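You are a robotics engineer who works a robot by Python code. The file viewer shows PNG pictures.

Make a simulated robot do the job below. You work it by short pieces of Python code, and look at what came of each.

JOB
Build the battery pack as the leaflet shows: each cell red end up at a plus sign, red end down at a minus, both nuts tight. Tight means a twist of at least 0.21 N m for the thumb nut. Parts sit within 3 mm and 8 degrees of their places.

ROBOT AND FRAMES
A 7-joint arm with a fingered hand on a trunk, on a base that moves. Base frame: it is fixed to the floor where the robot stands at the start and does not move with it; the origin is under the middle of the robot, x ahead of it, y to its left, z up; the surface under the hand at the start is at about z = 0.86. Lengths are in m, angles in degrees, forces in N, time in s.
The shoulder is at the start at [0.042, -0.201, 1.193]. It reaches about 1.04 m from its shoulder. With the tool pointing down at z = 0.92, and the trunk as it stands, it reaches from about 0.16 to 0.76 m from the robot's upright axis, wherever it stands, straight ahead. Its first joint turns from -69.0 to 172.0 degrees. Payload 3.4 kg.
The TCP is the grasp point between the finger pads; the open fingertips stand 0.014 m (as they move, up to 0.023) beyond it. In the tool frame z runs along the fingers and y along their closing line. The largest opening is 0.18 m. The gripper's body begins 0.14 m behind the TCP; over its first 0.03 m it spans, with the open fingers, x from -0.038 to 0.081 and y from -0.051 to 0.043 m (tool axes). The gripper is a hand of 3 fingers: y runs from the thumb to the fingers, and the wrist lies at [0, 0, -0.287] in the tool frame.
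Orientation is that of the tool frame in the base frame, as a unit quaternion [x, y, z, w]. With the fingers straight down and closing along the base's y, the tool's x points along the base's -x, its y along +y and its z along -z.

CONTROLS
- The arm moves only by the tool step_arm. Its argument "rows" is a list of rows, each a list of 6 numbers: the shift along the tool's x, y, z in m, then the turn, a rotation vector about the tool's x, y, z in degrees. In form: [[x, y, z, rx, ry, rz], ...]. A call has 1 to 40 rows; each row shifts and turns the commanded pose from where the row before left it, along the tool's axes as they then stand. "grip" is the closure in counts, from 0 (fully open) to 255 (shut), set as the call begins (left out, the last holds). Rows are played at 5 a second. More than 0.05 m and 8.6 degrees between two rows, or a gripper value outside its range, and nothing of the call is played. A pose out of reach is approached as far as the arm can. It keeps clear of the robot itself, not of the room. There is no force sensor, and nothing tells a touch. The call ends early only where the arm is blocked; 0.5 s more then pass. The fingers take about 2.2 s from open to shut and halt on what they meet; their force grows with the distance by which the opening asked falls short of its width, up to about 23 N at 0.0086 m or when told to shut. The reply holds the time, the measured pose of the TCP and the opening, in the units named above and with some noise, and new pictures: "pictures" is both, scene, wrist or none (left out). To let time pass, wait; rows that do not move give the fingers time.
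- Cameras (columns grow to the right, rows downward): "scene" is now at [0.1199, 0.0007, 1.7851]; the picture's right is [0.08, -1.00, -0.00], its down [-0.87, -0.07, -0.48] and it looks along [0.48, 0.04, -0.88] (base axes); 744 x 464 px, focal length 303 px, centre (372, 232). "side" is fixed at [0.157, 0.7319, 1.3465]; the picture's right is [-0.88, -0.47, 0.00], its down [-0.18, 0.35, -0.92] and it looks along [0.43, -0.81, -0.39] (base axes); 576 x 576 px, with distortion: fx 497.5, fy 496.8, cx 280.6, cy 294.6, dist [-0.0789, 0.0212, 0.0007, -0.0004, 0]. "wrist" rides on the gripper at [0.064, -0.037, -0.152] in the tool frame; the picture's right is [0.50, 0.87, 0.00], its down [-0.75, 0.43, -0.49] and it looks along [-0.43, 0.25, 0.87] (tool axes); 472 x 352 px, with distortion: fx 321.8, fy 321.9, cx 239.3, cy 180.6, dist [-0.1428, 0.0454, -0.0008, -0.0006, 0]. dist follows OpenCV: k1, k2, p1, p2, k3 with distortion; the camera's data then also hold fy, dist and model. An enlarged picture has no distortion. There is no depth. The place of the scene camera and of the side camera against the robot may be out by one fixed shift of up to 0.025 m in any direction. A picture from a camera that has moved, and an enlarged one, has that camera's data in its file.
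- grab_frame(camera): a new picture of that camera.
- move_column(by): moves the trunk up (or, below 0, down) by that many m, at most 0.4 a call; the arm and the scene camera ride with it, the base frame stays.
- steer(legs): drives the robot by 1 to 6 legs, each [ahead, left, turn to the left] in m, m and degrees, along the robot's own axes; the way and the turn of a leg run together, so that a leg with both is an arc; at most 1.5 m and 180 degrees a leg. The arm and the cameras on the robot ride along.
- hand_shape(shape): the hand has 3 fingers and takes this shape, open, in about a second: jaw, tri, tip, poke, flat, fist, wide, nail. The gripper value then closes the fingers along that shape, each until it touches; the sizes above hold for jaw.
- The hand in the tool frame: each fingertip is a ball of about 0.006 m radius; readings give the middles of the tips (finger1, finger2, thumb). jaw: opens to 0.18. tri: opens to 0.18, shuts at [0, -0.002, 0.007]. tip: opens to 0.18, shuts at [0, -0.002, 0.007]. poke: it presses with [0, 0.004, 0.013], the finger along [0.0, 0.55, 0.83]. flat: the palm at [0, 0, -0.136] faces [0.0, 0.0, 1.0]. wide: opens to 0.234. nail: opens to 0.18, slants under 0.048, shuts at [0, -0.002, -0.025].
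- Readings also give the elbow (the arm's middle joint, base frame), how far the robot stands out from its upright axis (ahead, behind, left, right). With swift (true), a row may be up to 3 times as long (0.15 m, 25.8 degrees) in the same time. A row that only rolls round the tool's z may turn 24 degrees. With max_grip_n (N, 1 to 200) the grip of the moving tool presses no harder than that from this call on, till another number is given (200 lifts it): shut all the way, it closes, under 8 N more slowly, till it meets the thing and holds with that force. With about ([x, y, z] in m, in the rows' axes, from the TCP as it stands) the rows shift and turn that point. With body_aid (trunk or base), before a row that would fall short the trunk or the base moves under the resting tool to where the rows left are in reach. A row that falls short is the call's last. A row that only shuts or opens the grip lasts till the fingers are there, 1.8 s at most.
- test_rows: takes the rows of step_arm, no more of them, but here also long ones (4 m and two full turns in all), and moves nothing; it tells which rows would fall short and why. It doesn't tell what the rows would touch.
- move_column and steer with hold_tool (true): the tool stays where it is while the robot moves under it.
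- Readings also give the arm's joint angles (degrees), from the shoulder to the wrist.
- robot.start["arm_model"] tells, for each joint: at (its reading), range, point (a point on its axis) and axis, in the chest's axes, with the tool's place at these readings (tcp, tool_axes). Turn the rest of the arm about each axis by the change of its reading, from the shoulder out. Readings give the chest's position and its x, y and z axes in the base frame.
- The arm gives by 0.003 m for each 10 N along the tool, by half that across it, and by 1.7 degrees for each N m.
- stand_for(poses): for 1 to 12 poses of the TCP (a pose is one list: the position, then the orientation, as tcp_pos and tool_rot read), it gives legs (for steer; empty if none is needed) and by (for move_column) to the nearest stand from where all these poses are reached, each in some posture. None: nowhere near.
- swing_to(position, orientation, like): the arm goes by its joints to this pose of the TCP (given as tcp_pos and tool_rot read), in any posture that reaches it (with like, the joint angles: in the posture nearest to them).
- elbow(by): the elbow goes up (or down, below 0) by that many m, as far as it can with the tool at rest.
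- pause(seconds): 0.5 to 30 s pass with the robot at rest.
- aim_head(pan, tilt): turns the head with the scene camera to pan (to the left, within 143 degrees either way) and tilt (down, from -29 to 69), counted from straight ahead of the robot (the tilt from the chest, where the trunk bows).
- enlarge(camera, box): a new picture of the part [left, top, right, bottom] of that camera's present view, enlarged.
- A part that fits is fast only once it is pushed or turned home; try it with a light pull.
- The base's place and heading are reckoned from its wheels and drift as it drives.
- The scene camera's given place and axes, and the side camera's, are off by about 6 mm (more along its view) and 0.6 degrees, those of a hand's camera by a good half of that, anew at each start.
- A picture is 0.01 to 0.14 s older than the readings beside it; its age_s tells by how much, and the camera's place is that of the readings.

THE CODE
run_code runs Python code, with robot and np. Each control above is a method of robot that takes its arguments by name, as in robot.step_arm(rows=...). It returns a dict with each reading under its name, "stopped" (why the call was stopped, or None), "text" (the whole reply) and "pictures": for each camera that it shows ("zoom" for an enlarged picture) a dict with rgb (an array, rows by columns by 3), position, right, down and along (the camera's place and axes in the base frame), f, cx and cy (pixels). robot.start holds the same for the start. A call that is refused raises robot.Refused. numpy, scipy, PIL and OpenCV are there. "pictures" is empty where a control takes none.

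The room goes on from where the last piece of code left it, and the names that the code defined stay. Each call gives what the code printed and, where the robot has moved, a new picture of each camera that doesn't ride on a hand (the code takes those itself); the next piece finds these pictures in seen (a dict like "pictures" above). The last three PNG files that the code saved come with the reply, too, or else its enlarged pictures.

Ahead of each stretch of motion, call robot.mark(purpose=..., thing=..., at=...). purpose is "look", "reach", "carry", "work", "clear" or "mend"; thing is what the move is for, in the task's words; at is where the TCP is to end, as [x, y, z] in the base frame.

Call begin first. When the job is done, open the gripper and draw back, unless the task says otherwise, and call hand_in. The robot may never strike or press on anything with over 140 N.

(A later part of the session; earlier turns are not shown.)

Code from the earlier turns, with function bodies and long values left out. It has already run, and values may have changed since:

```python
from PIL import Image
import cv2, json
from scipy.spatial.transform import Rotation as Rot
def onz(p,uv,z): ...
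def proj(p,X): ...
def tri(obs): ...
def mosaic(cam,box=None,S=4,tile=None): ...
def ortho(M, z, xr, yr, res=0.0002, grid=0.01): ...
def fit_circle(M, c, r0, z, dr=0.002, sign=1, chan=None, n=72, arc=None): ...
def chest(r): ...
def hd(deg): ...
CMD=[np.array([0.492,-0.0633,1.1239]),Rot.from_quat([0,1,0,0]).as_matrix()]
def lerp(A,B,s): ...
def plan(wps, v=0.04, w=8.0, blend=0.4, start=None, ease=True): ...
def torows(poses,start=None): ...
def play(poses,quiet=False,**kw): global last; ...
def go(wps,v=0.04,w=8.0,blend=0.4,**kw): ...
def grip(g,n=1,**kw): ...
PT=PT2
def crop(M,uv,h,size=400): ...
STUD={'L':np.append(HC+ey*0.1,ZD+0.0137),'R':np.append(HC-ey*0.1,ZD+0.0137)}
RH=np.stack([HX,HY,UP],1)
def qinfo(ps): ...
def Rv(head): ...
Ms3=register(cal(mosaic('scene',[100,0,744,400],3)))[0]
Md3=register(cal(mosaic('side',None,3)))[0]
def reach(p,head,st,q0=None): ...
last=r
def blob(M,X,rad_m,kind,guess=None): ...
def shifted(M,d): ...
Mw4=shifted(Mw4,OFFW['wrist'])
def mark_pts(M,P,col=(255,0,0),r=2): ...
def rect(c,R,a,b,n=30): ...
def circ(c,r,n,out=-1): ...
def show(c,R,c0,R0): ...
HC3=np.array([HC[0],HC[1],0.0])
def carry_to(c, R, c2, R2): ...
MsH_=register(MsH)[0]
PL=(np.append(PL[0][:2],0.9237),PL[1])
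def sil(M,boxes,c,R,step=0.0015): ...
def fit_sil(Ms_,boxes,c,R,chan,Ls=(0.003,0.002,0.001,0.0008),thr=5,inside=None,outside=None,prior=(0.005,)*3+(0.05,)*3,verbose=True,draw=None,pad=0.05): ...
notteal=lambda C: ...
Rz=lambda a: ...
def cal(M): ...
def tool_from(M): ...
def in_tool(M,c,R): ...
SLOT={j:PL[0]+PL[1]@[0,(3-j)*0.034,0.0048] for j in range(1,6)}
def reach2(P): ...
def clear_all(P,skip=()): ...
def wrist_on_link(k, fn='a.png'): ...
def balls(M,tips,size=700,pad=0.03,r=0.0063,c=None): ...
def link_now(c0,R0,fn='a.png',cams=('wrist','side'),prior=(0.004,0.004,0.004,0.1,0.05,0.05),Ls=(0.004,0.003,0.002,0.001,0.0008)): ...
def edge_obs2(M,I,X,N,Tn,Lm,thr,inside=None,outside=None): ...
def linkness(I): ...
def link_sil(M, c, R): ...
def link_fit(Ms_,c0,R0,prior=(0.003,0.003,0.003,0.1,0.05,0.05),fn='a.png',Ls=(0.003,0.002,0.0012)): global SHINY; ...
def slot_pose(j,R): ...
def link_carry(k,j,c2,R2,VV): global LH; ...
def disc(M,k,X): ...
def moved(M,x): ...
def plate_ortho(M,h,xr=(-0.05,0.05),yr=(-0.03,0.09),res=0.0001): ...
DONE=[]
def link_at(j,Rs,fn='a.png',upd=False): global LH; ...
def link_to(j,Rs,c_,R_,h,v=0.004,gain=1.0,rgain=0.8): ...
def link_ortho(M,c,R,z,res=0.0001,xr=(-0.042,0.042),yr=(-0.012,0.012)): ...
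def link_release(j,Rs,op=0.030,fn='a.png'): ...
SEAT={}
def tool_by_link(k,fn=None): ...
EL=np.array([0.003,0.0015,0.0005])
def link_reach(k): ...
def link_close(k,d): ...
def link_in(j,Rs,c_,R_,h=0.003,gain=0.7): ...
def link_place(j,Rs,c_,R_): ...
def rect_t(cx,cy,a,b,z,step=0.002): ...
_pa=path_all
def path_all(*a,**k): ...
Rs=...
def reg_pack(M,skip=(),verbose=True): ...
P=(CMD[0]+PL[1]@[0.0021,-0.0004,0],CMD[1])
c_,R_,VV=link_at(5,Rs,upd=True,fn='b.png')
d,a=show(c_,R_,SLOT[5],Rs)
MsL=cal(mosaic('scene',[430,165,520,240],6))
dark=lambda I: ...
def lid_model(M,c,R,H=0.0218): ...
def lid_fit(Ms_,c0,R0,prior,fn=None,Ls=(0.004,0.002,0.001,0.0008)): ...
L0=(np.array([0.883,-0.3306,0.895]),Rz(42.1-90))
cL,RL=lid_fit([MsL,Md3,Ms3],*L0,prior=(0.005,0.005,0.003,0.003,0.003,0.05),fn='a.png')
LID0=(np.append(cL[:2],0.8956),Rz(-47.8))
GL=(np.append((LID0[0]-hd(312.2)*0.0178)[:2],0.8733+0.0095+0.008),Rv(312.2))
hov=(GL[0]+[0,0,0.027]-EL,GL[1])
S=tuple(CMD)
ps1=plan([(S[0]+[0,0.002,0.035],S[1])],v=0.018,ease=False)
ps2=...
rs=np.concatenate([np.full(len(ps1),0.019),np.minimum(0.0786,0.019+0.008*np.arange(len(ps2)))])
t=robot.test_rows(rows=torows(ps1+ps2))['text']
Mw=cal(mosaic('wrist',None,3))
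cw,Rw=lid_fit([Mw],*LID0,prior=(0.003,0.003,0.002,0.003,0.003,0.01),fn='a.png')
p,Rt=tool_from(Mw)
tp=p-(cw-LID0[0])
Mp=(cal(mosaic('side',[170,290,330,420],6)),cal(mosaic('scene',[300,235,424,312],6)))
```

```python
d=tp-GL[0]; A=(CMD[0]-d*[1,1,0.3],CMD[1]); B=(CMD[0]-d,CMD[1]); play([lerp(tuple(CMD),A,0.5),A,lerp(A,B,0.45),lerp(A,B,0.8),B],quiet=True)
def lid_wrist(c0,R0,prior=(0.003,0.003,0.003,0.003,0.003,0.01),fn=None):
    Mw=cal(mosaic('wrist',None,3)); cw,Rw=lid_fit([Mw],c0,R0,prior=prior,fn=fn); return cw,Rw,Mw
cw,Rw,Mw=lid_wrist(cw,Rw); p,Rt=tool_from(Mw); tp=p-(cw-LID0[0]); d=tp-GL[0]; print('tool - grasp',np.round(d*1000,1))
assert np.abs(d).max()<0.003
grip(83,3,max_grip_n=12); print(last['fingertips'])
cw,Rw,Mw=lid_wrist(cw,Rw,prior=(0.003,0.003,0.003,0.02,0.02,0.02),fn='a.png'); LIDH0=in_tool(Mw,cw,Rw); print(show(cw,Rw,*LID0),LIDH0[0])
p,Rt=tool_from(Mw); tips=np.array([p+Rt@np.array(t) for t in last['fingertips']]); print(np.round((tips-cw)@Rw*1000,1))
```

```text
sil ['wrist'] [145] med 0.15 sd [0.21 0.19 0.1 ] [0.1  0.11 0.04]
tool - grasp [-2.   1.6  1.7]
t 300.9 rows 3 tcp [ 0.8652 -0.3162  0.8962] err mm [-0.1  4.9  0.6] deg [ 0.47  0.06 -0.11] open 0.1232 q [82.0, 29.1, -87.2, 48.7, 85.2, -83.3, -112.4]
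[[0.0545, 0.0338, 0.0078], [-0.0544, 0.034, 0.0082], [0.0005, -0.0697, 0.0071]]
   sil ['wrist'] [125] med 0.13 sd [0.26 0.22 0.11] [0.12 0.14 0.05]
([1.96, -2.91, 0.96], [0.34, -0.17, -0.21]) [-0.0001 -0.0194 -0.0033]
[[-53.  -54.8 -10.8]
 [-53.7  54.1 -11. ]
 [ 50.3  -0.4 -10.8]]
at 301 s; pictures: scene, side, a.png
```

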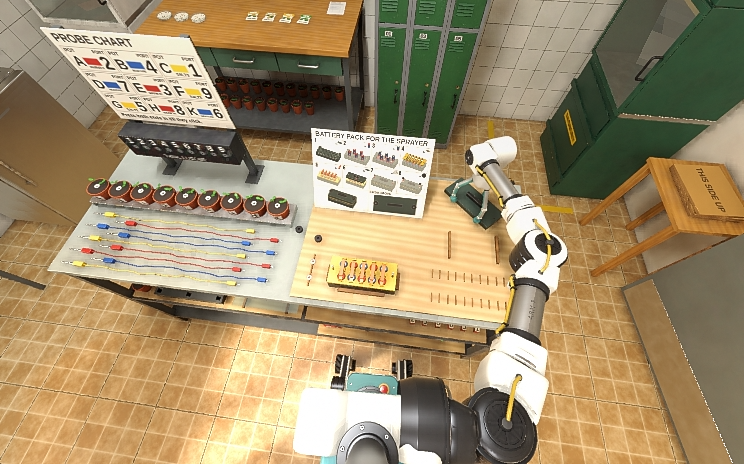

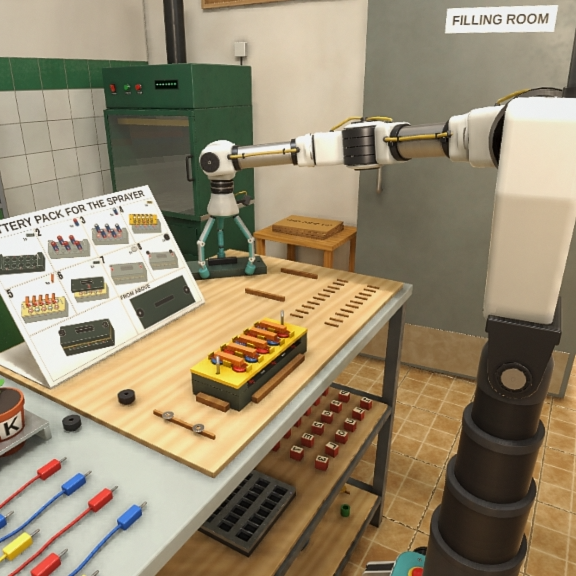

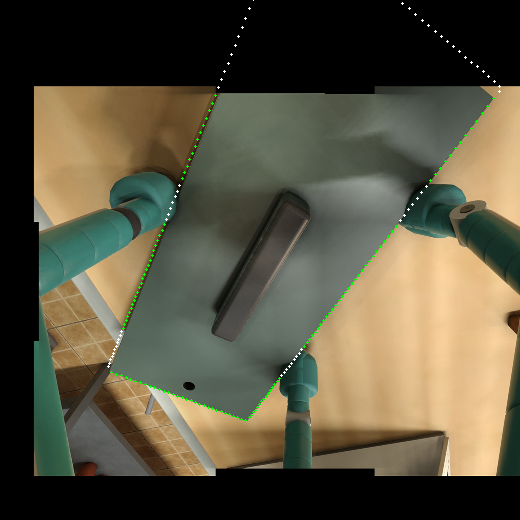

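```python
robot.mark(purpose='carry',thing='lid',at=[0.527,0.074,0.943])
go([(CMD[0]+[-0.002,0,0.025],CMD[1])],v=0.008)
def lid_inhand(H,fn=None):
    Mw=cal(mosaic('wrist',None,3)); p,Rt=tool_from(Mw)
    cw,Rw=lid_fit([Mw],p+Rt@H[0],Rt@H[1],prior=(0.002,0.002,0.002,0.02,0.02,0.02),fn=fn); h=in_tool(Mw,cw,Rw); print('in hand',show(*h,*LIDH0)); return cw,Rw,Mw,h
cw,Rw,Mw,LIDH=lid_inhand(LIDH0); print(show(cw,Rw,*LID0),last['fingertips'])
p,Rt=tool_from(Mw)
Rg=RH@Rw.T@Rt; pg=HC3+[0,0,0.9546+0.005+0.0222]-Rg@LIDH[0]; H1=(pg-np.array([0.003,0.001,0.0005]),RH@Rw.T@CMD[1]); S=tuple(CMD)
W0=(S[0]+[-0.07,0.0,0.07],lerp(S,H1,0.1)[1]); W1=(np.array([0.62,-0.13,H1[0][2]+0.03]),lerp(S,H1,0.8)[1]); W2=(H1[0]+[0.004,-0.015,0.026],H1[1])
ps=plan([(W0[0],W0[1],0.025),(W1[0],W1[1],0.036),(W2[0],W2[1],0.032),(H1[0],H1[1],0.011)],blend=0.4,w=5)
rb=rect(np.zeros(3),np.eye(3),0.047,0.112,25); ex=np.array([np.append(LIDH[0]+LIDH[1]@(q+[0,0,z]),0.0) for q in np.vstack([rb,[[0,y,0] for y in np.linspace(-0.11,0.11,45)]]) for z in (0,-0.0222)])
print(_pa(ps,0.068,EL,ex),qinfo(ps)); t=robot.test_rows(rows=torows(ps))['text']; print(t[:60])
for p_,R_ in ps: print(np.round(p_+R_@LIDH[0]-[0,0,0.022],3),end=' ')
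```

```text
t 302.5 rows 5 tcp [ 0.862  -0.3178  0.9194] err mm [-1.3  3.3 -1.2] deg [ 0.47  0.06 -0.11] open 0.1231 q [83.6, 30.6, -86.3, 51.6, 85.2, -85.7, -111.1]
   sil ['wrist'] [137] med 0.13 sd [0.22 0.18 0.11] [0.12 0.13 0.04]
in hand ([-0.84, 2.92, -2.05], [-0.27, 0.22, 0.16])
([0.04, -1.93, 24.79], [-0.16, 0.18, -0.12]) [[0.0549, 0.0335, 0.0079], [-0.0553, 0.033, 0.008], [0.0005, -0.0697, 0.0071]]
{'pack': 18.8, 'stud': 4.7} {'rows': 22, 'elbow': np.float64(128.0), 'q6': np.float64(-93.0), 'q7': np.float64(-73.0), 'ikerr': np.float64(0.0)}
every row is in reach
fingertips at the last pose, as now be
[ 0.869 -0.333  0.909] [ 0.852 -0.332  0.926] [ 0.834 -0.332  0.944] [ 0.814 -0.323  0.958] [ 0.792 -0.305  0.967] [ 0.769 -0.283  0.973] [ 0.746 -0.257  0.977] [ 0.722 -0.229  0.98 ] [ 0.699 -0.201  0.983] [ 0.676 -0.173  0.985] [ 0.655 -0.145  0.986] [ 0.636 -0.116  0.988] [ 0.619 -0.087  0.988] [ 0.603 -0.058  0.988] [ 0.589 -0.029  0.987] [ 0.575 -0.002  0.987] [0.564 0.021 0.985] [0.555 0.04  0.983] [0.548 0.055 0.98 ] [0.544 0.064 0.974] [0.543 0.069 0.964] [0.542 0.072 0.959]
at 302 s; pictures: scene, side, 2268_zoom.png, 2269_zoom.png, 2270_zoom.png
```

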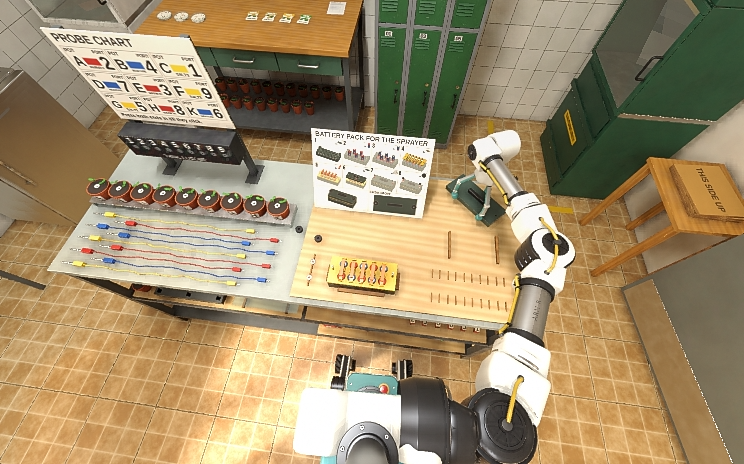

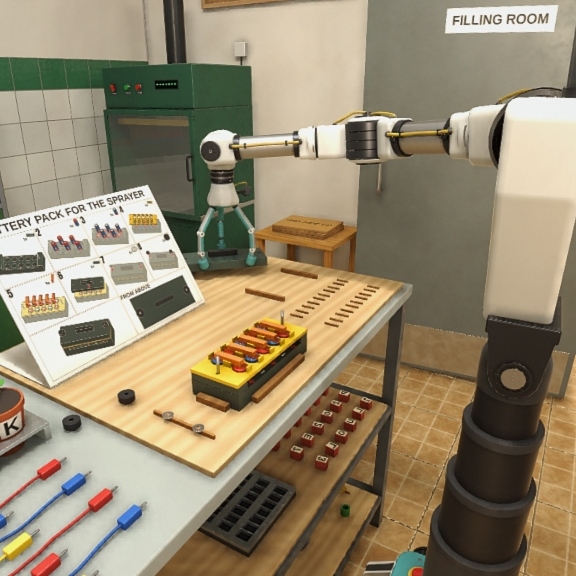

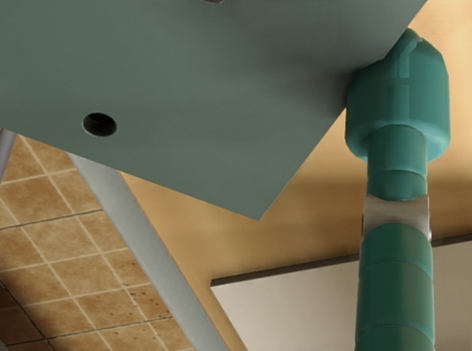

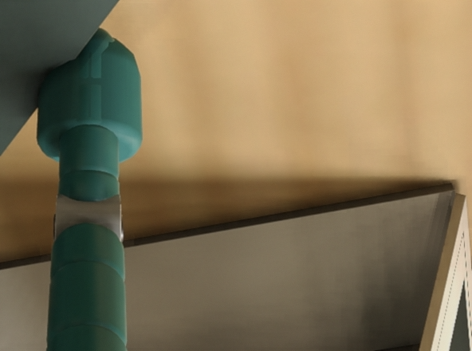

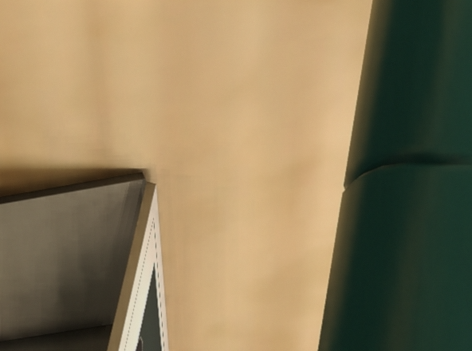

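```python
cw2,Rw2,Mw2b,h2=lid_inhand(LIDH); print(show(*h2,*LIDH))
Ms_=cal(mosaic('scene',[430,160,520,235],6)); Md_=cal(mosaic('side',[180,230,280,300],6))
c1,R1=lid_fit([Ms_,Md_],LID0[0]+[-0.002,0,0.023],LID0[1],prior=(0.005,0.005,0.005,0.02,0.02,0.02),fn='a.png'); print(show(c1,R1,LID0[0],np.eye(3))[0],show(c1,R1,*LID0)[1])
p,Rt=tool_from(Mw2b); tips=np.array([p+Rt@np.array(t) for t in last['fingertips']]); print(np.round((tips-cw2)@Rw2*1000,1))
im=mark_pts(Mw2b,np.vstack([cw2+rect(np.zeros(3),np.eye(3),0.047,0.112,60)@Rw2.T,cw2+(rect(np.zeros(3),np.eye(3),0.047,0.112,60)-[0,0,0.0222])@Rw2.T]+[cw2+circ((0,s*0.1,0),0.00375,24)[0]@Rw2.T for s in (1,-1)]+[cw2+rect(np.array([0,0,0.018]),np.eye(3),0.007,0.038,20)@Rw2.T]),r=1)
Image.fromarray(im).save('b.png')
```

```text
sil ['wrist'] [140] med 0.13 sd [0.21 0.18 0.11] [0.12 0.13 0.04]
in hand ([-0.84, 3.09, -2.1], [-0.3, 0.23, 0.15])
([0.01, 0.17, -0.05], [-0.03, 0.0, -0.01])
   sil ['scene', 'side'] [170, 75] med 0.25 sd [0.14 0.12 0.16] [0.12 0.11 0.1 ]
[-2.54, 1.4, 24.85] [0.05, 0.21, -0.07]
[[-52.  -58.1  -9.3]
 [-51.7  52.1  -8.6]
 [ 51.1  -3.6  -8.5]]
at 302 s; pictures: a.png, b.png
```

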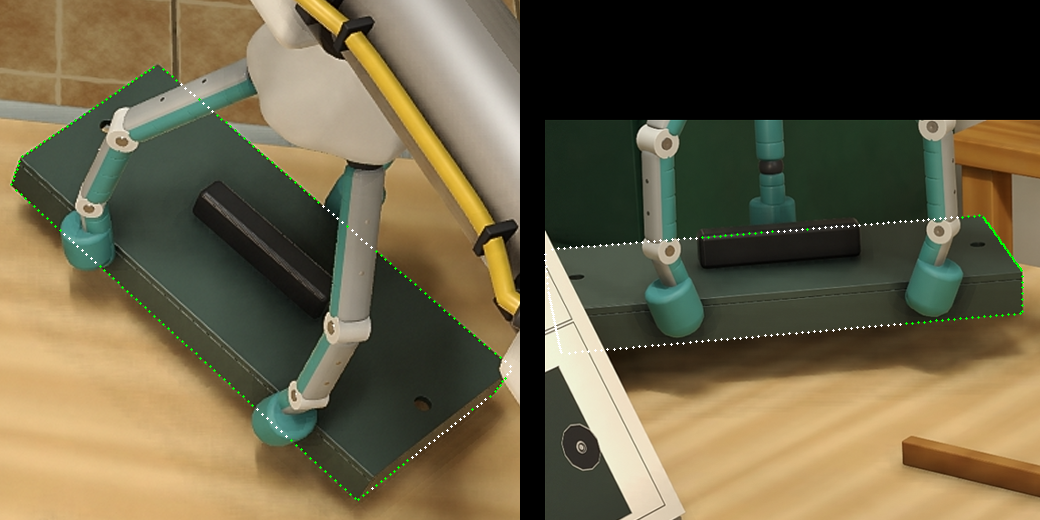

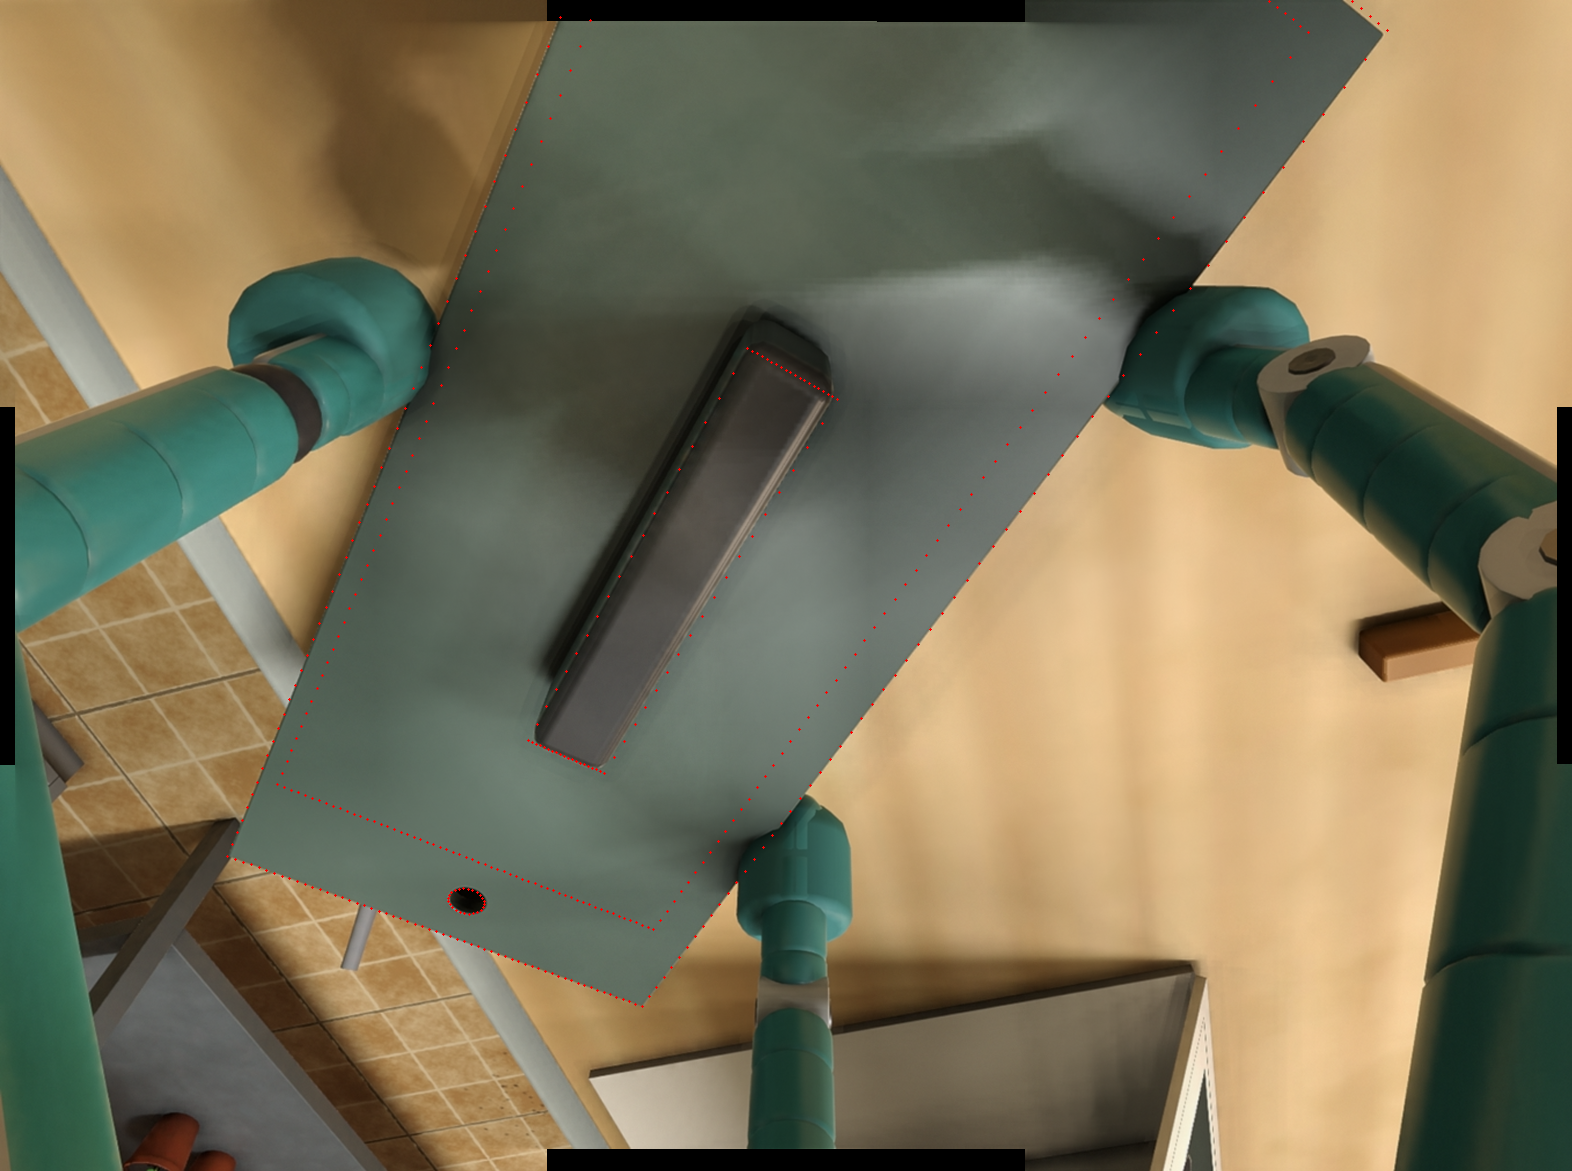

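```python
play(ps)
def reg_scene(M,verbose=True):
    obs=[]
    for k in list(LMK):
        try:
            if k[0]=='W':
                cc,r_,e=fit_circle(M,LMK[k],0.0088,LMK[k][2],sign=-1,chan=lambda I:I[...,2]); ok=abs(r_-0.0088)<0.0005 and e<0.25; uv=proj(M,np.append(cc,LMK[k][2]))[0]
            else:
                uv=blob(M,LMK[k],0.007,'dark'); ok=True
            d=onz(M,uv,LMK[k][2])-LMK[k]
            if ok and np.linalg.norm(d)<0.003: obs.append(d)
        except Exception: pass
    if not obs: return M
    d=np.median(obs,0)
    if verbose: print('  scene reg',len(obs),np.round(d*1000,1),np.round(np.std(obs,0)*1000,1))
    return shifted(M,-d)
# landmarks as they appear in a scene picture that was registered on the holder's signs
LMK={}
for k in ('W1','W2'):
    cc,r_,e=fit_circle(MsH_,PT[k],0.0088,PT[k][2],sign=-1,chan=lambda I:I[...,2]); LMK[k]=np.append(cc,PT[k][2])
print(LMK)
def lid_now(fn='a.png'):
    global LIDH
    cw,Rw,Mw,LIDH=lid_inhand(LIDH); print('wrist',show(cw,Rw,HC3,RH))
    Md_=cal(mosaic('side',[170,280,330,420],6)); Ms_=reg_scene(cal(mosaic('scene',[300,235,424,312],6)))
    return cw,Rw,(Mw,Md_,Ms_)
cw,Rw,VV=lid_now()
for M,fn in zip(VV,'abc'):
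    im=mark_pts(M,np.vstack([cw+rect(np.zeros(3),np.eye(3),0.047,0.112,60)@Rw.T,cw+(rect(np.zeros(3),np.eye(3),0.047,0.112,60)-[0,0,0.0222])@Rw.T]+[cw+circ((0,s*0.1,0),0.00375,24)[0]@Rw.T for s in (1,-1)]),r=0 if fn!='a' else 1)
    Image.fromarray(im if fn!='c' else cv2.resize(im,None,fx=1.6,fy=1.6,interpolation=cv2.INTER_CUBIC)).save(fn+'.png')
```

```text
t 308.3 rows 22 tcp [0.5226 0.0716 0.9823] err mm [-0.9  1.6  2.2] deg [0.5  0.17 0.24] open 0.1231 q [87.0, 22.0, -88.3, 127.2, 86.8, -92.0, -72.3]
{'W1': array([0.5296, 0.2589, 0.8832]), 'W2': array([0.5895, 0.2559, 0.883 ])}
   sil ['wrist'] [128] med 0.09 sd [0.06 0.33 0.12] [0.11 0.16 0.04]
in hand ([-0.72, 2.9, -2.59], [-0.45, 0.04, 0.22])
wrist ([-1.11, 0.14, 981.39], [0.14, -0.4, 0.44])
  scene reg 2 [-0.1  0.1  0. ] [0. 0. 0.]
at 308 s; pictures: scene, side, a.png, b.png, c.png
```

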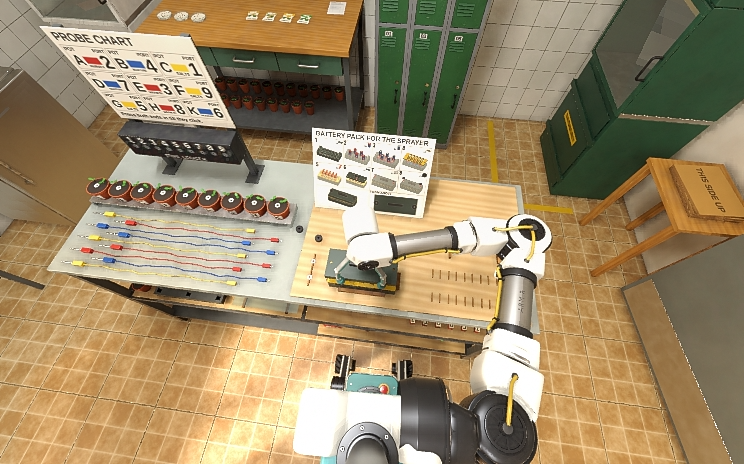

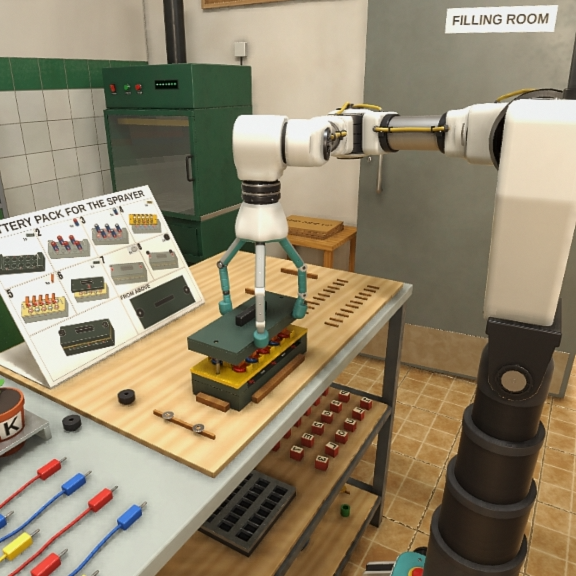

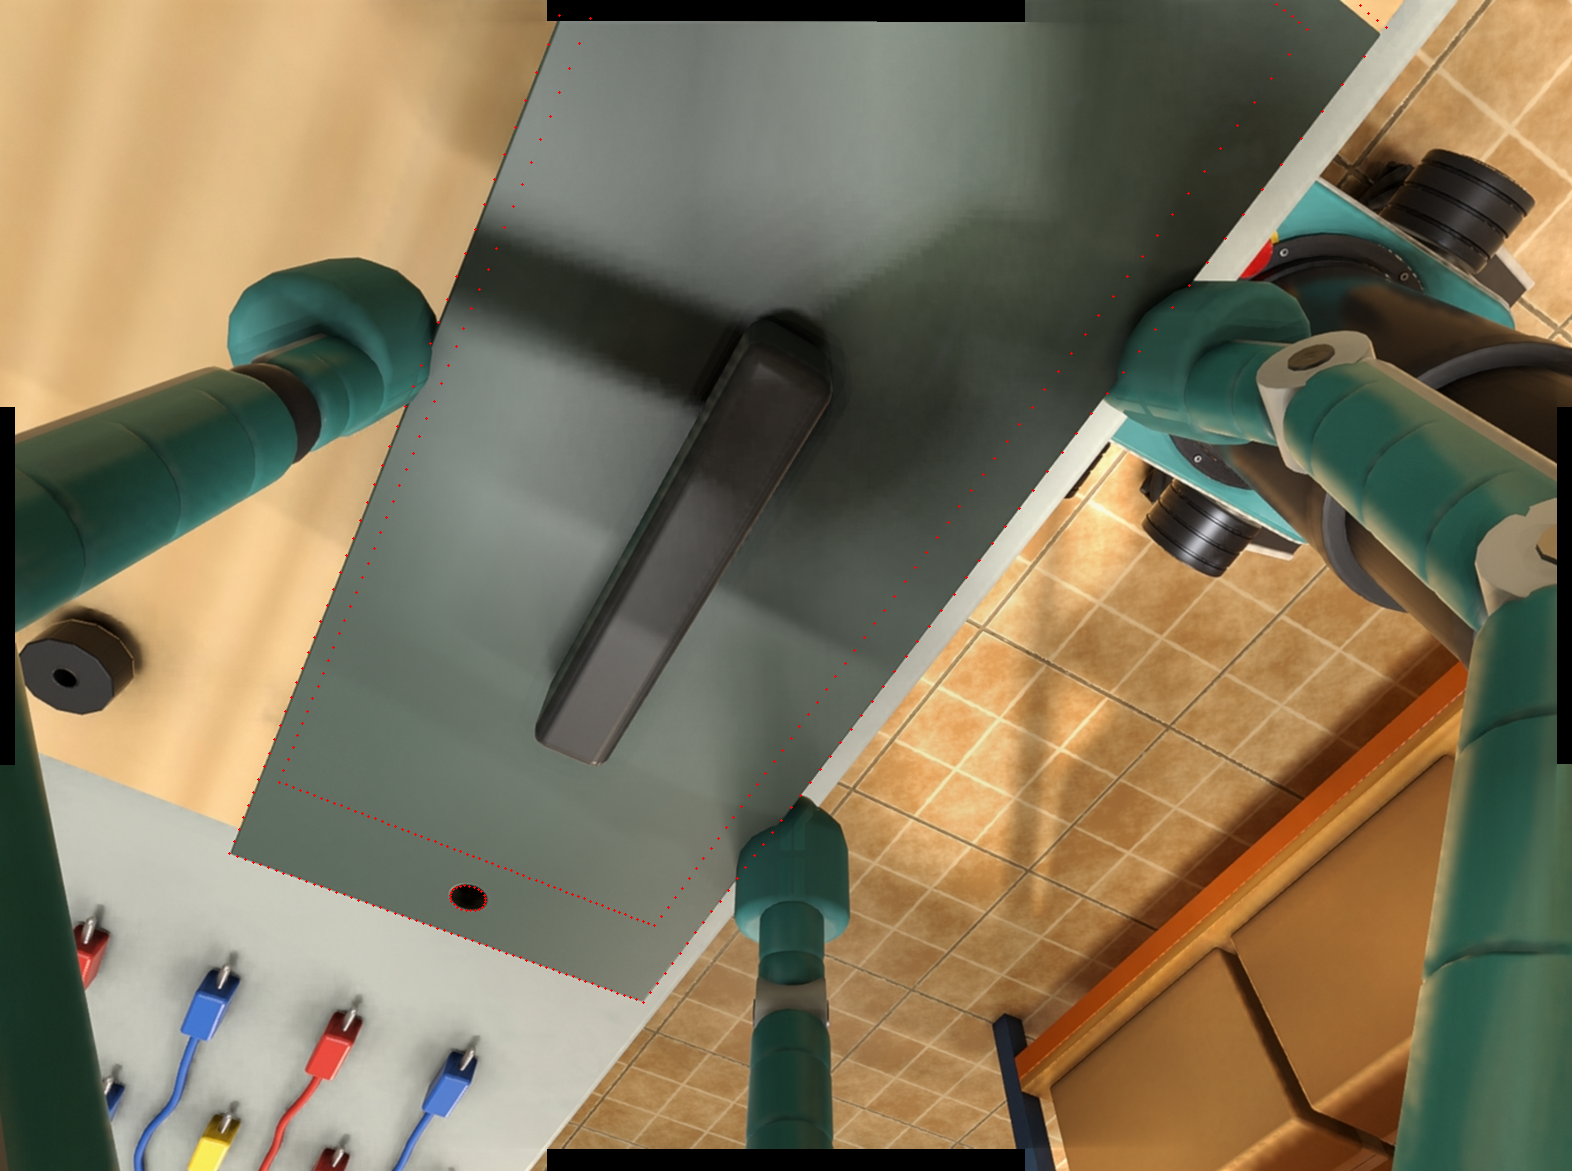

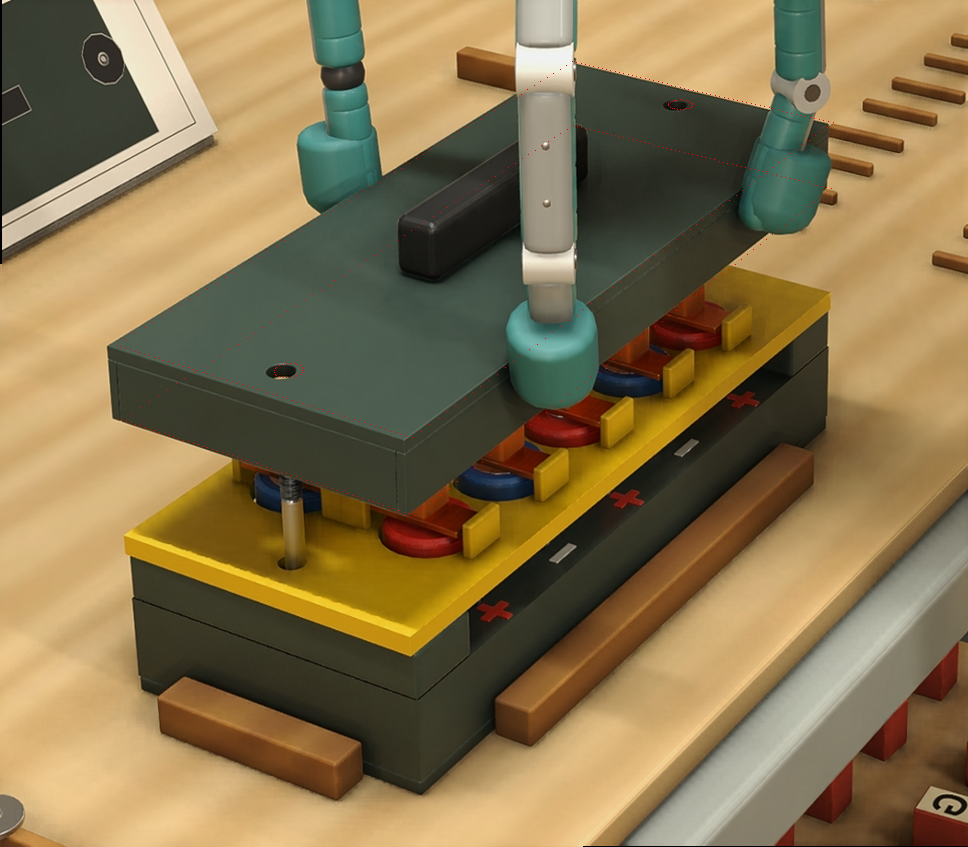

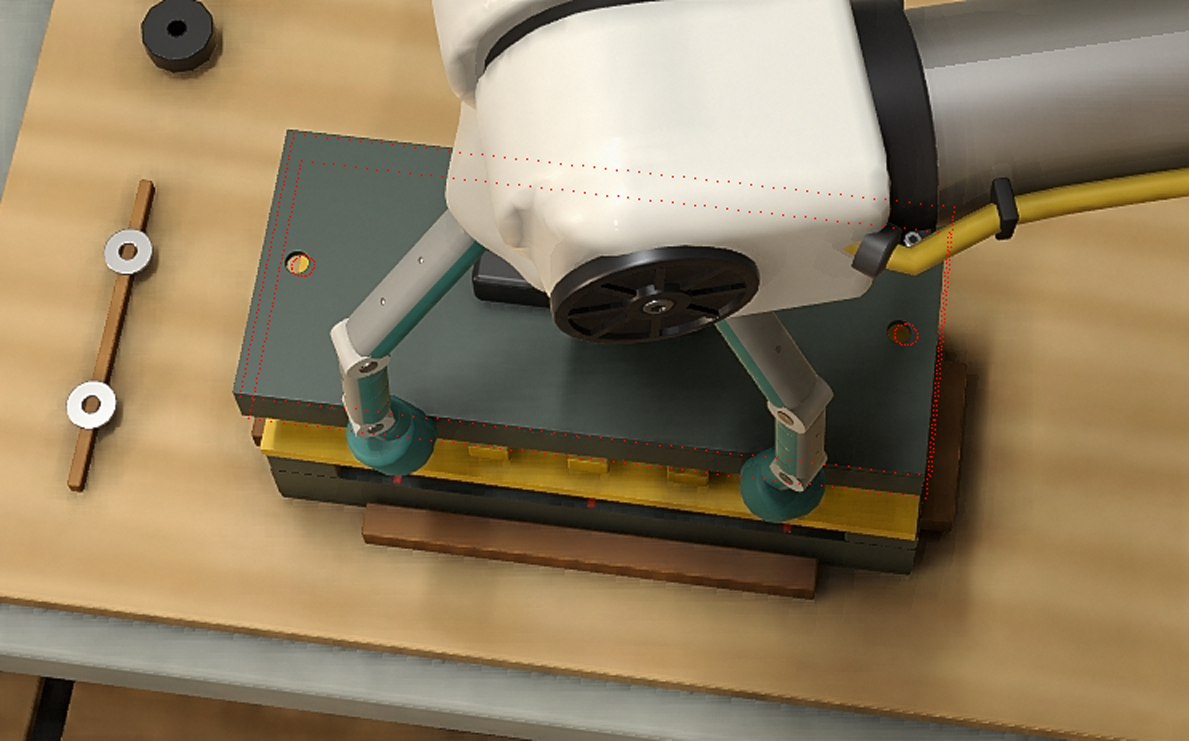

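```python
def lid_fix(cw,Rw,VV,fn='a.png'):
    Mw,Md_,Ms_=VV
    c,R=lid_fit([Md_,Ms_],cw+DLW,Rw,prior=(0.003,0.003,0.003,0.004,0.004,0.01),Ls=(0.003,0.002,0.001,0.0008))
    print('side+scene',show(c,R,HC3,RH),'minus wrist',np.round((c-cw)*1000,1)); ims=[]; out={}
    for k,s in (('L',1),('R',-1)):
        X=c+R@[0,s*0.1,0]; obs=[]
        for M in (Md_,Ms_):
            cc,r_,e=fit_circle(M,X,0.00375,X[2],dr=0.0012,sign=0); obs.append((M,proj(M,np.append(cc,X[2]))[0]))
            im,A,s_=crop(M,proj(M,X)[0],30,400)
            for q in proj(M,circ(X,0.00375,24)[0]): u=A@np.append(q,1); cv2.circle(im,(int(round(u[0])),int(round(u[1]))),1,(255,0,0),-1)
            for q in proj(M,circ(np.append(STUD[k][:2],0.9546),0.002,16)[0]): u=A@np.append(q,1); cv2.circle(im,(int(round(u[0])),int(round(u[1]))),1,(0,255,0),-1)
            ims.append(im)
        S_=np.append(STUD[k][:2],0.9546)
        print('  hole',k,'top - stud tip mm: outline',np.round(RH.T@(X-S_)*1000,2),' circles',np.round(RH.T@(tri(obs)[0]-S_)*1000,2))
    Image.fromarray(np.hstack(ims)).save(fn); return c,R
DLW=np.array([0.0005,0.0012,0]); c,R=lid_fix(cw,Rw,VV); DLW=c-cw
P=carry_to(c,R,HC3+[0,0,0.9546+0.0035+0.002],RH)
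go([(CMD[0]+(P[0]-CMD[0])*[1,1,0.45],P[1],0.005),(P[0],P[1],0.004)])
cw,Rw,VV=lid_now(); c,R=lid_fix(cw,Rw,VV,'b.png')
```

```text
sil ['side', 'scene'] [175, 122] med 0.23 sd [0.06 0.08 0.06] [0.03 0.07 0.04]
side+scene ([-0.61, 2.56, 982.15], [0.14, -0.41, 0.27]) minus wrist [0.6 2.4 0.8]
  hole L top - stud tip mm: outline [-1.09  2.56 27.79]  circles [-1.28  2.08 27.34]
  hole R top - stud tip mm: outline [-0.13  2.56 27.31]  circles [ 0.24  2.56 27.06]
t 310.3 rows 7 tcp [0.5236 0.0694 0.9602] err mm [-0.4  1.9  2. ] deg [0.39 0.16 0.1 ] open 0.1207 q [85.2, 22.2, -90.2, 126.7, 84.3, -91.1, -72.5]
   sil ['wrist'] [125] med 0.12 sd [0.06 0.36 0.13] [0.11 0.17 0.04]
in hand ([-1.58, 2.92, -2.44], [-0.56, 0.15, 0.09])
wrist ([0.95, -1.94, 960.48], [-0.33, -0.11, -0.23])
  scene reg 2 [0.  0.1 0. ] [0. 0. 0.]
   sil ['side', 'scene'] [171, 125] med 0.25 sd [0.07 0.08 0.07] [0.03 0.07 0.04]
side+scene ([-0.84, -0.61, 960.57], [-0.28, -0.03, -0.22]) minus wrist [-1.7  1.4  0.1]
  hole L top - stud tip mm: outline [-0.45 -0.61  5.47]  circles [-0.17 -0.74  5.14]
  hole R top - stud tip mm: outline [-1.23 -0.61  6.46]  circles [-0.75 -0.71  6.21]
at 310 s; pictures: scene, side, a.png, b.png
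```

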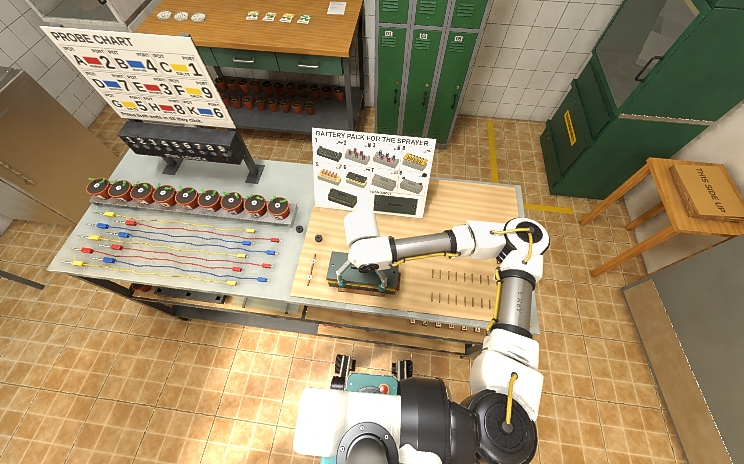

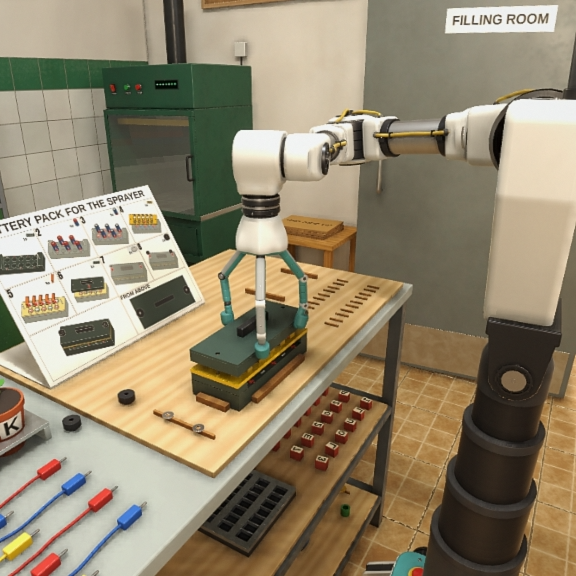

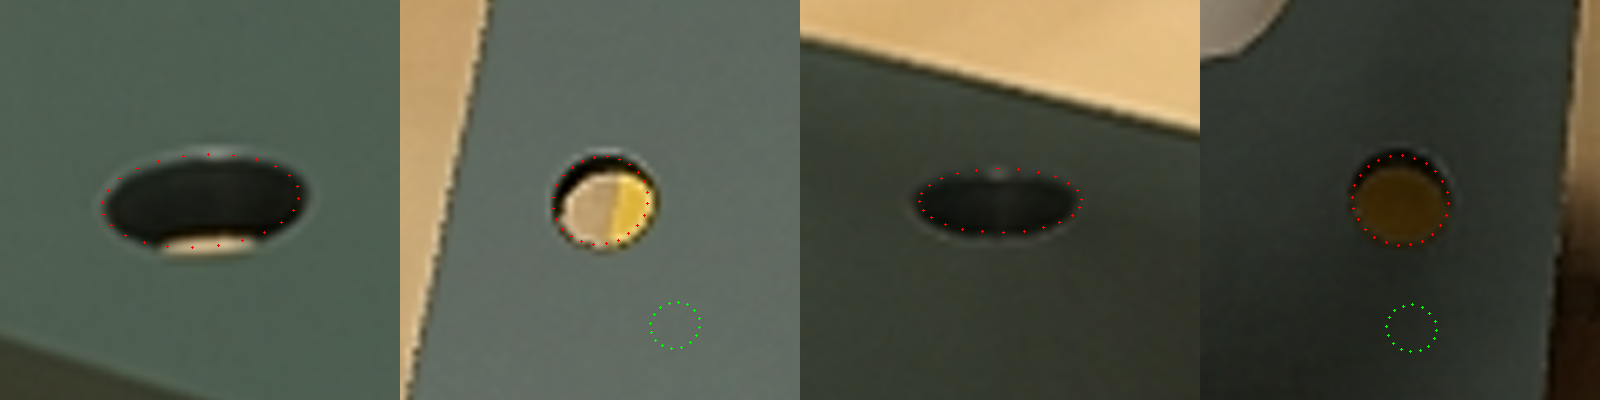

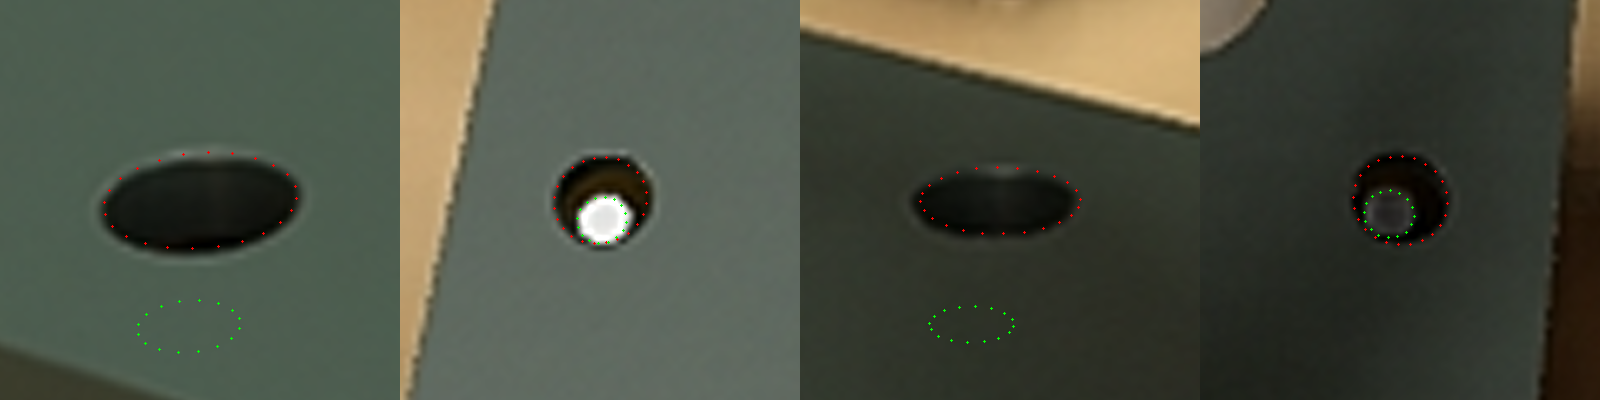

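```python
Rg=Rot.from_rotvec(Rot.from_matrix(R@RH.T).as_rotvec()*0.4).as_matrix()@RH
P=carry_to(c,R,np.append(HC3[:2]+0.35*(c-HC3)[:2],0.9460),Rg)
go([(CMD[0]+(P[0]-CMD[0])*[1,1,0.3],P[1],0.002),(P[0],P[1],0.003)])
DLW=np.array([-0.0005,0.0018,0.0004]); cw,Rw,VV=lid_now(); c,R=lid_fix(cw,Rw,VV,'b.png'); Image.fromarray(VV[1]['rgb']).save('a.png')
```

```text
t 312.3 rows 7 tcp [0.5242 0.07   0.9461] err mm [-0.3  2.1  2.4] deg [ 0.21 -0.   -0.03] open 0.1229 q [83.9, 22.1, -91.5, 126.3, 82.2, -90.3, -72.7]
   sil ['wrist'] [123] med 0.11 sd [0.07 0.31 0.13] [0.12 0.15 0.04]
in hand ([-1.19, 3.12, -2.85], [-0.28, 0.31, 0.09])
wrist ([1.16, -2.11, 945.34], [0.01, 0.06, -0.24])
  scene reg 2 [-0.1  0.   0. ] [0. 0. 0.]
   sil ['side', 'scene'] [183, 124] med 0.32 sd [0.07 0.08 0.08] [0.04 0.07 0.05]
side+scene ([-0.18, 0.89, 945.44], [-0.03, -0.49, -0.44]) minus wrist [-1.2  3.1  0.1]
  hole L top - stud tip mm: outline [ 0.58  0.88 -9.21]  circles [ 1.46  0.27 -9.85]
  hole R top - stud tip mm: outline [-0.95  0.89 -9.12]  circles [ 0.33  0.06 -9.89]
at 312 s; pictures: scene, side, b.png, a.png
```

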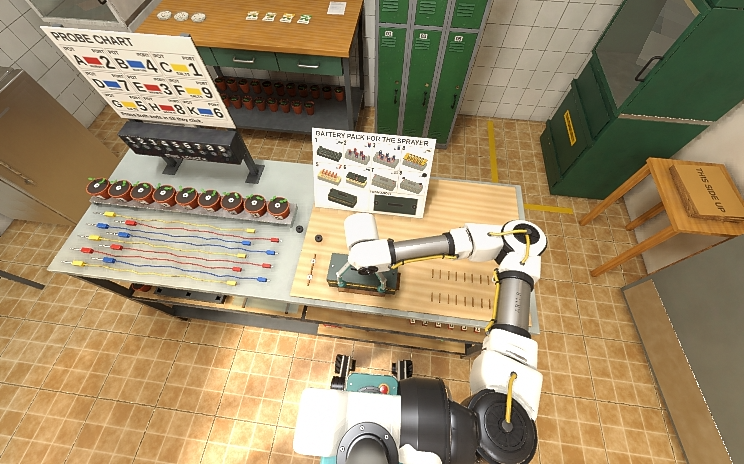

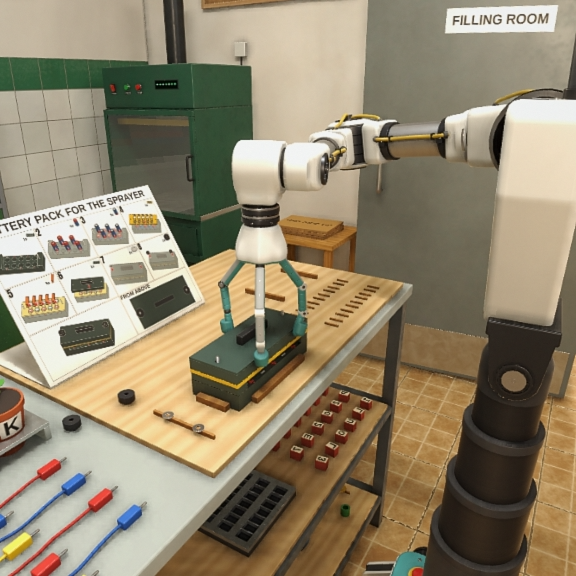

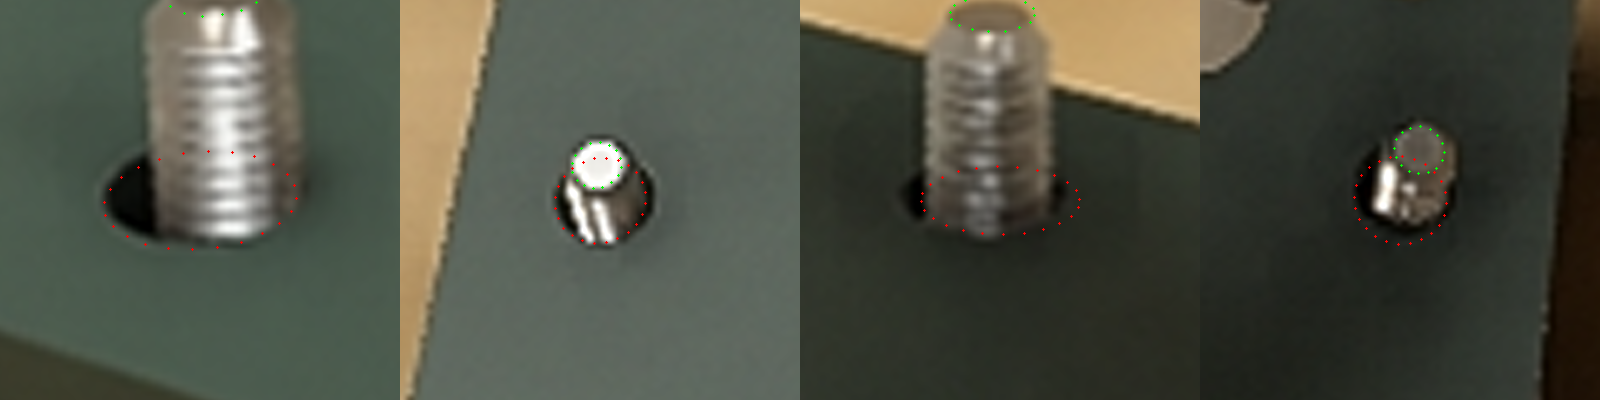

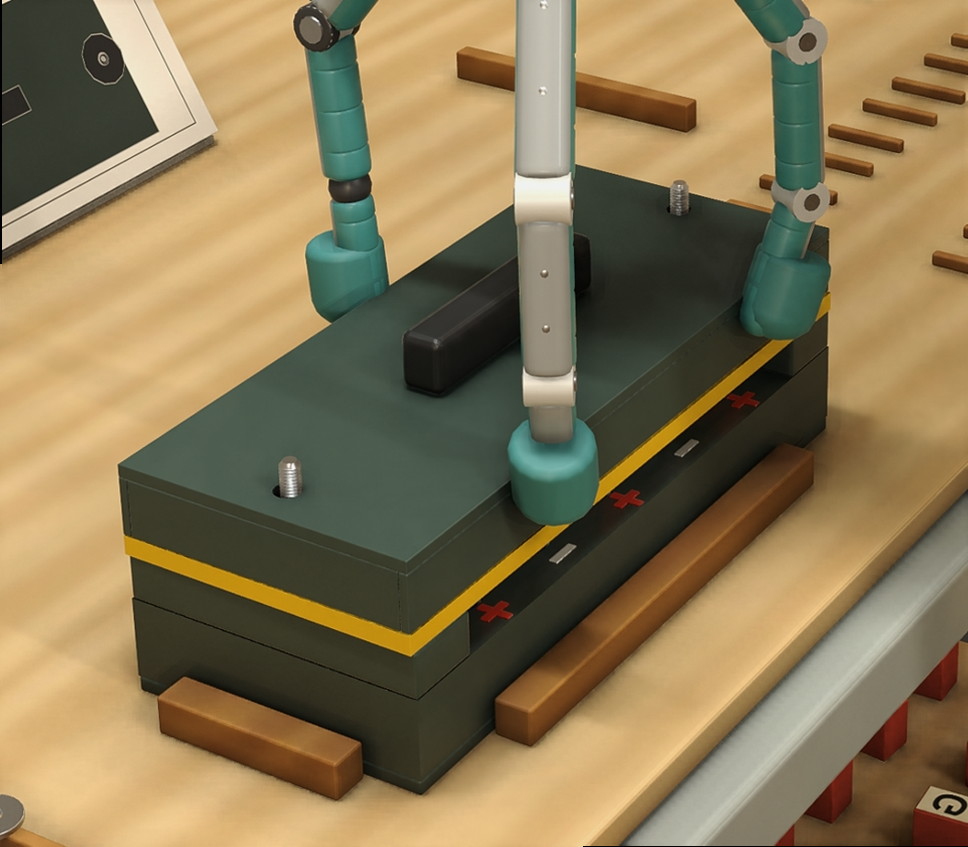

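```python
robot.mark(purpose='clear',thing='lid',at=list(map(float,CMD[0]+[0,0,0.05])))
grip(55,1)
Mds=cal(mosaic('side',[55,370,235,445],6)); Mss=reg_scene(cal(mosaic('scene',[280,220,404,297],6)))
Image.fromarray(cv2.resize(Mds['rgb'],None,fx=1.45,fy=1.45,interpolation=cv2.INTER_CUBIC)).save('a.png')
def rail_ortho(M,z): return ortho(M,z,(0.495,0.625),(0.24,0.275),0.0001,grid=0.01)
Image.fromarray(np.hstack([rail_ortho(M,z) for z in (0.8815,0.883) for M in (Mds,Mss)])).save('b.png')
ch0=chest(last)
for st in [(0,0.10),(-0.015,0.12),(-0.025,0.13),(0.0,0.13)]:
    print(st)
    for n,p,h in [('NA',(0.679,0.251,0.89),300),('NB',(0.718,0.332,0.88),300),('W1',(0.53,0.259,0.89),267),('sL',(0.55,0.173,0.965),267),('sR',(0.54,-0.027,0.965),267)]:
        print('  ',n,h,reach(p,h,(st[0],st[1],0),np.array(last['joint angles'])))
```

```text
t 313.6 rows 1 tcp [0.524  0.0698 0.946 ] err mm [-0.5  1.9  2.3] deg [ 0.05 -0.   -0.03] open 0.1408 q [83.9, 22.1, -91.5, 126.3, 82.2, -90.4, -72.7]
  scene reg 2 [-0.   0.1 -0. ] [0. 0. 0.]
(0, 0.1)
   NA 300 ([83, 5, -96, 85, 83, -82, -38], np.float64(0.0), 28)
   NB 300 ([80, -12, -93, 58, 81, -84, -49], np.float64(0.0), 11)
   W1 267 ([86, 8, -101, 112, 80, -81, 19], np.float64(0.0), 31)
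   sL 267 ([96, 21, -99, 122, 90, -81, 14], np.float64(0.0), 22)
   sR 267 ([91, 53, -96, 137, 86, -86, -3], np.float64(0.0), 7)
(-0.015, 0.12)
   NA 300 ([83, 7, -96, 85, 83, -82, -41], np.float64(0.0), 30)
   NB 300 ([80, -10, -92, 57, 81, -84, -51], np.float64(0.0), 13)
   W1 267 ([86, 11, -101, 113, 80, -81, 16], np.float64(0.0), 31)
   sL 267 ([95, 24, -99, 121, 90, -82, 10], np.float64(0.0), 23)
   sR 267 ([91, 55, -95, 134, 86, -86, -7], np.float64(0.0), 10)
(-0.025, 0.13)
   NA 300 ([83, 7, -96, 84, 83, -83, -43], np.float64(0.0), 30)
   NB 300 ([80, -10, -92, 56, 81, -84, -53], np.float64(0.0), 13)
   W1 267 ([85, 12, -101, 112, 80, -81, 14], np.float64(0.0), 32)
   sL 267 ([95, 25, -99, 121, 89, -82, 8], np.float64(0.0), 23)
   sR 267 ([91, 56, -95, 133, 86, -86, -10], np.float64(0.0), 11)
(0.0, 0.13)
   NA 300 ([84, 9, -97, 90, 83, -82, -39], np.float64(0.0), 32)
   NB 300 ([81, -7, -93, 65, 81, -84, -47], np.float64(0.0), 16)
   W1 267 ([86, 12, -102, 116, 79, -81, 18], np.float64(0.0), 28)
   sL 267 ([96, 26, -99, 125, 89, -82, 12], np.float64(0.0), 19)
   sR 267 ([90, 57, -95, 137, 86, -87, -7], np.float64(0.0), 7)
at 314 s; pictures: scene, side, a.png, b.png
```

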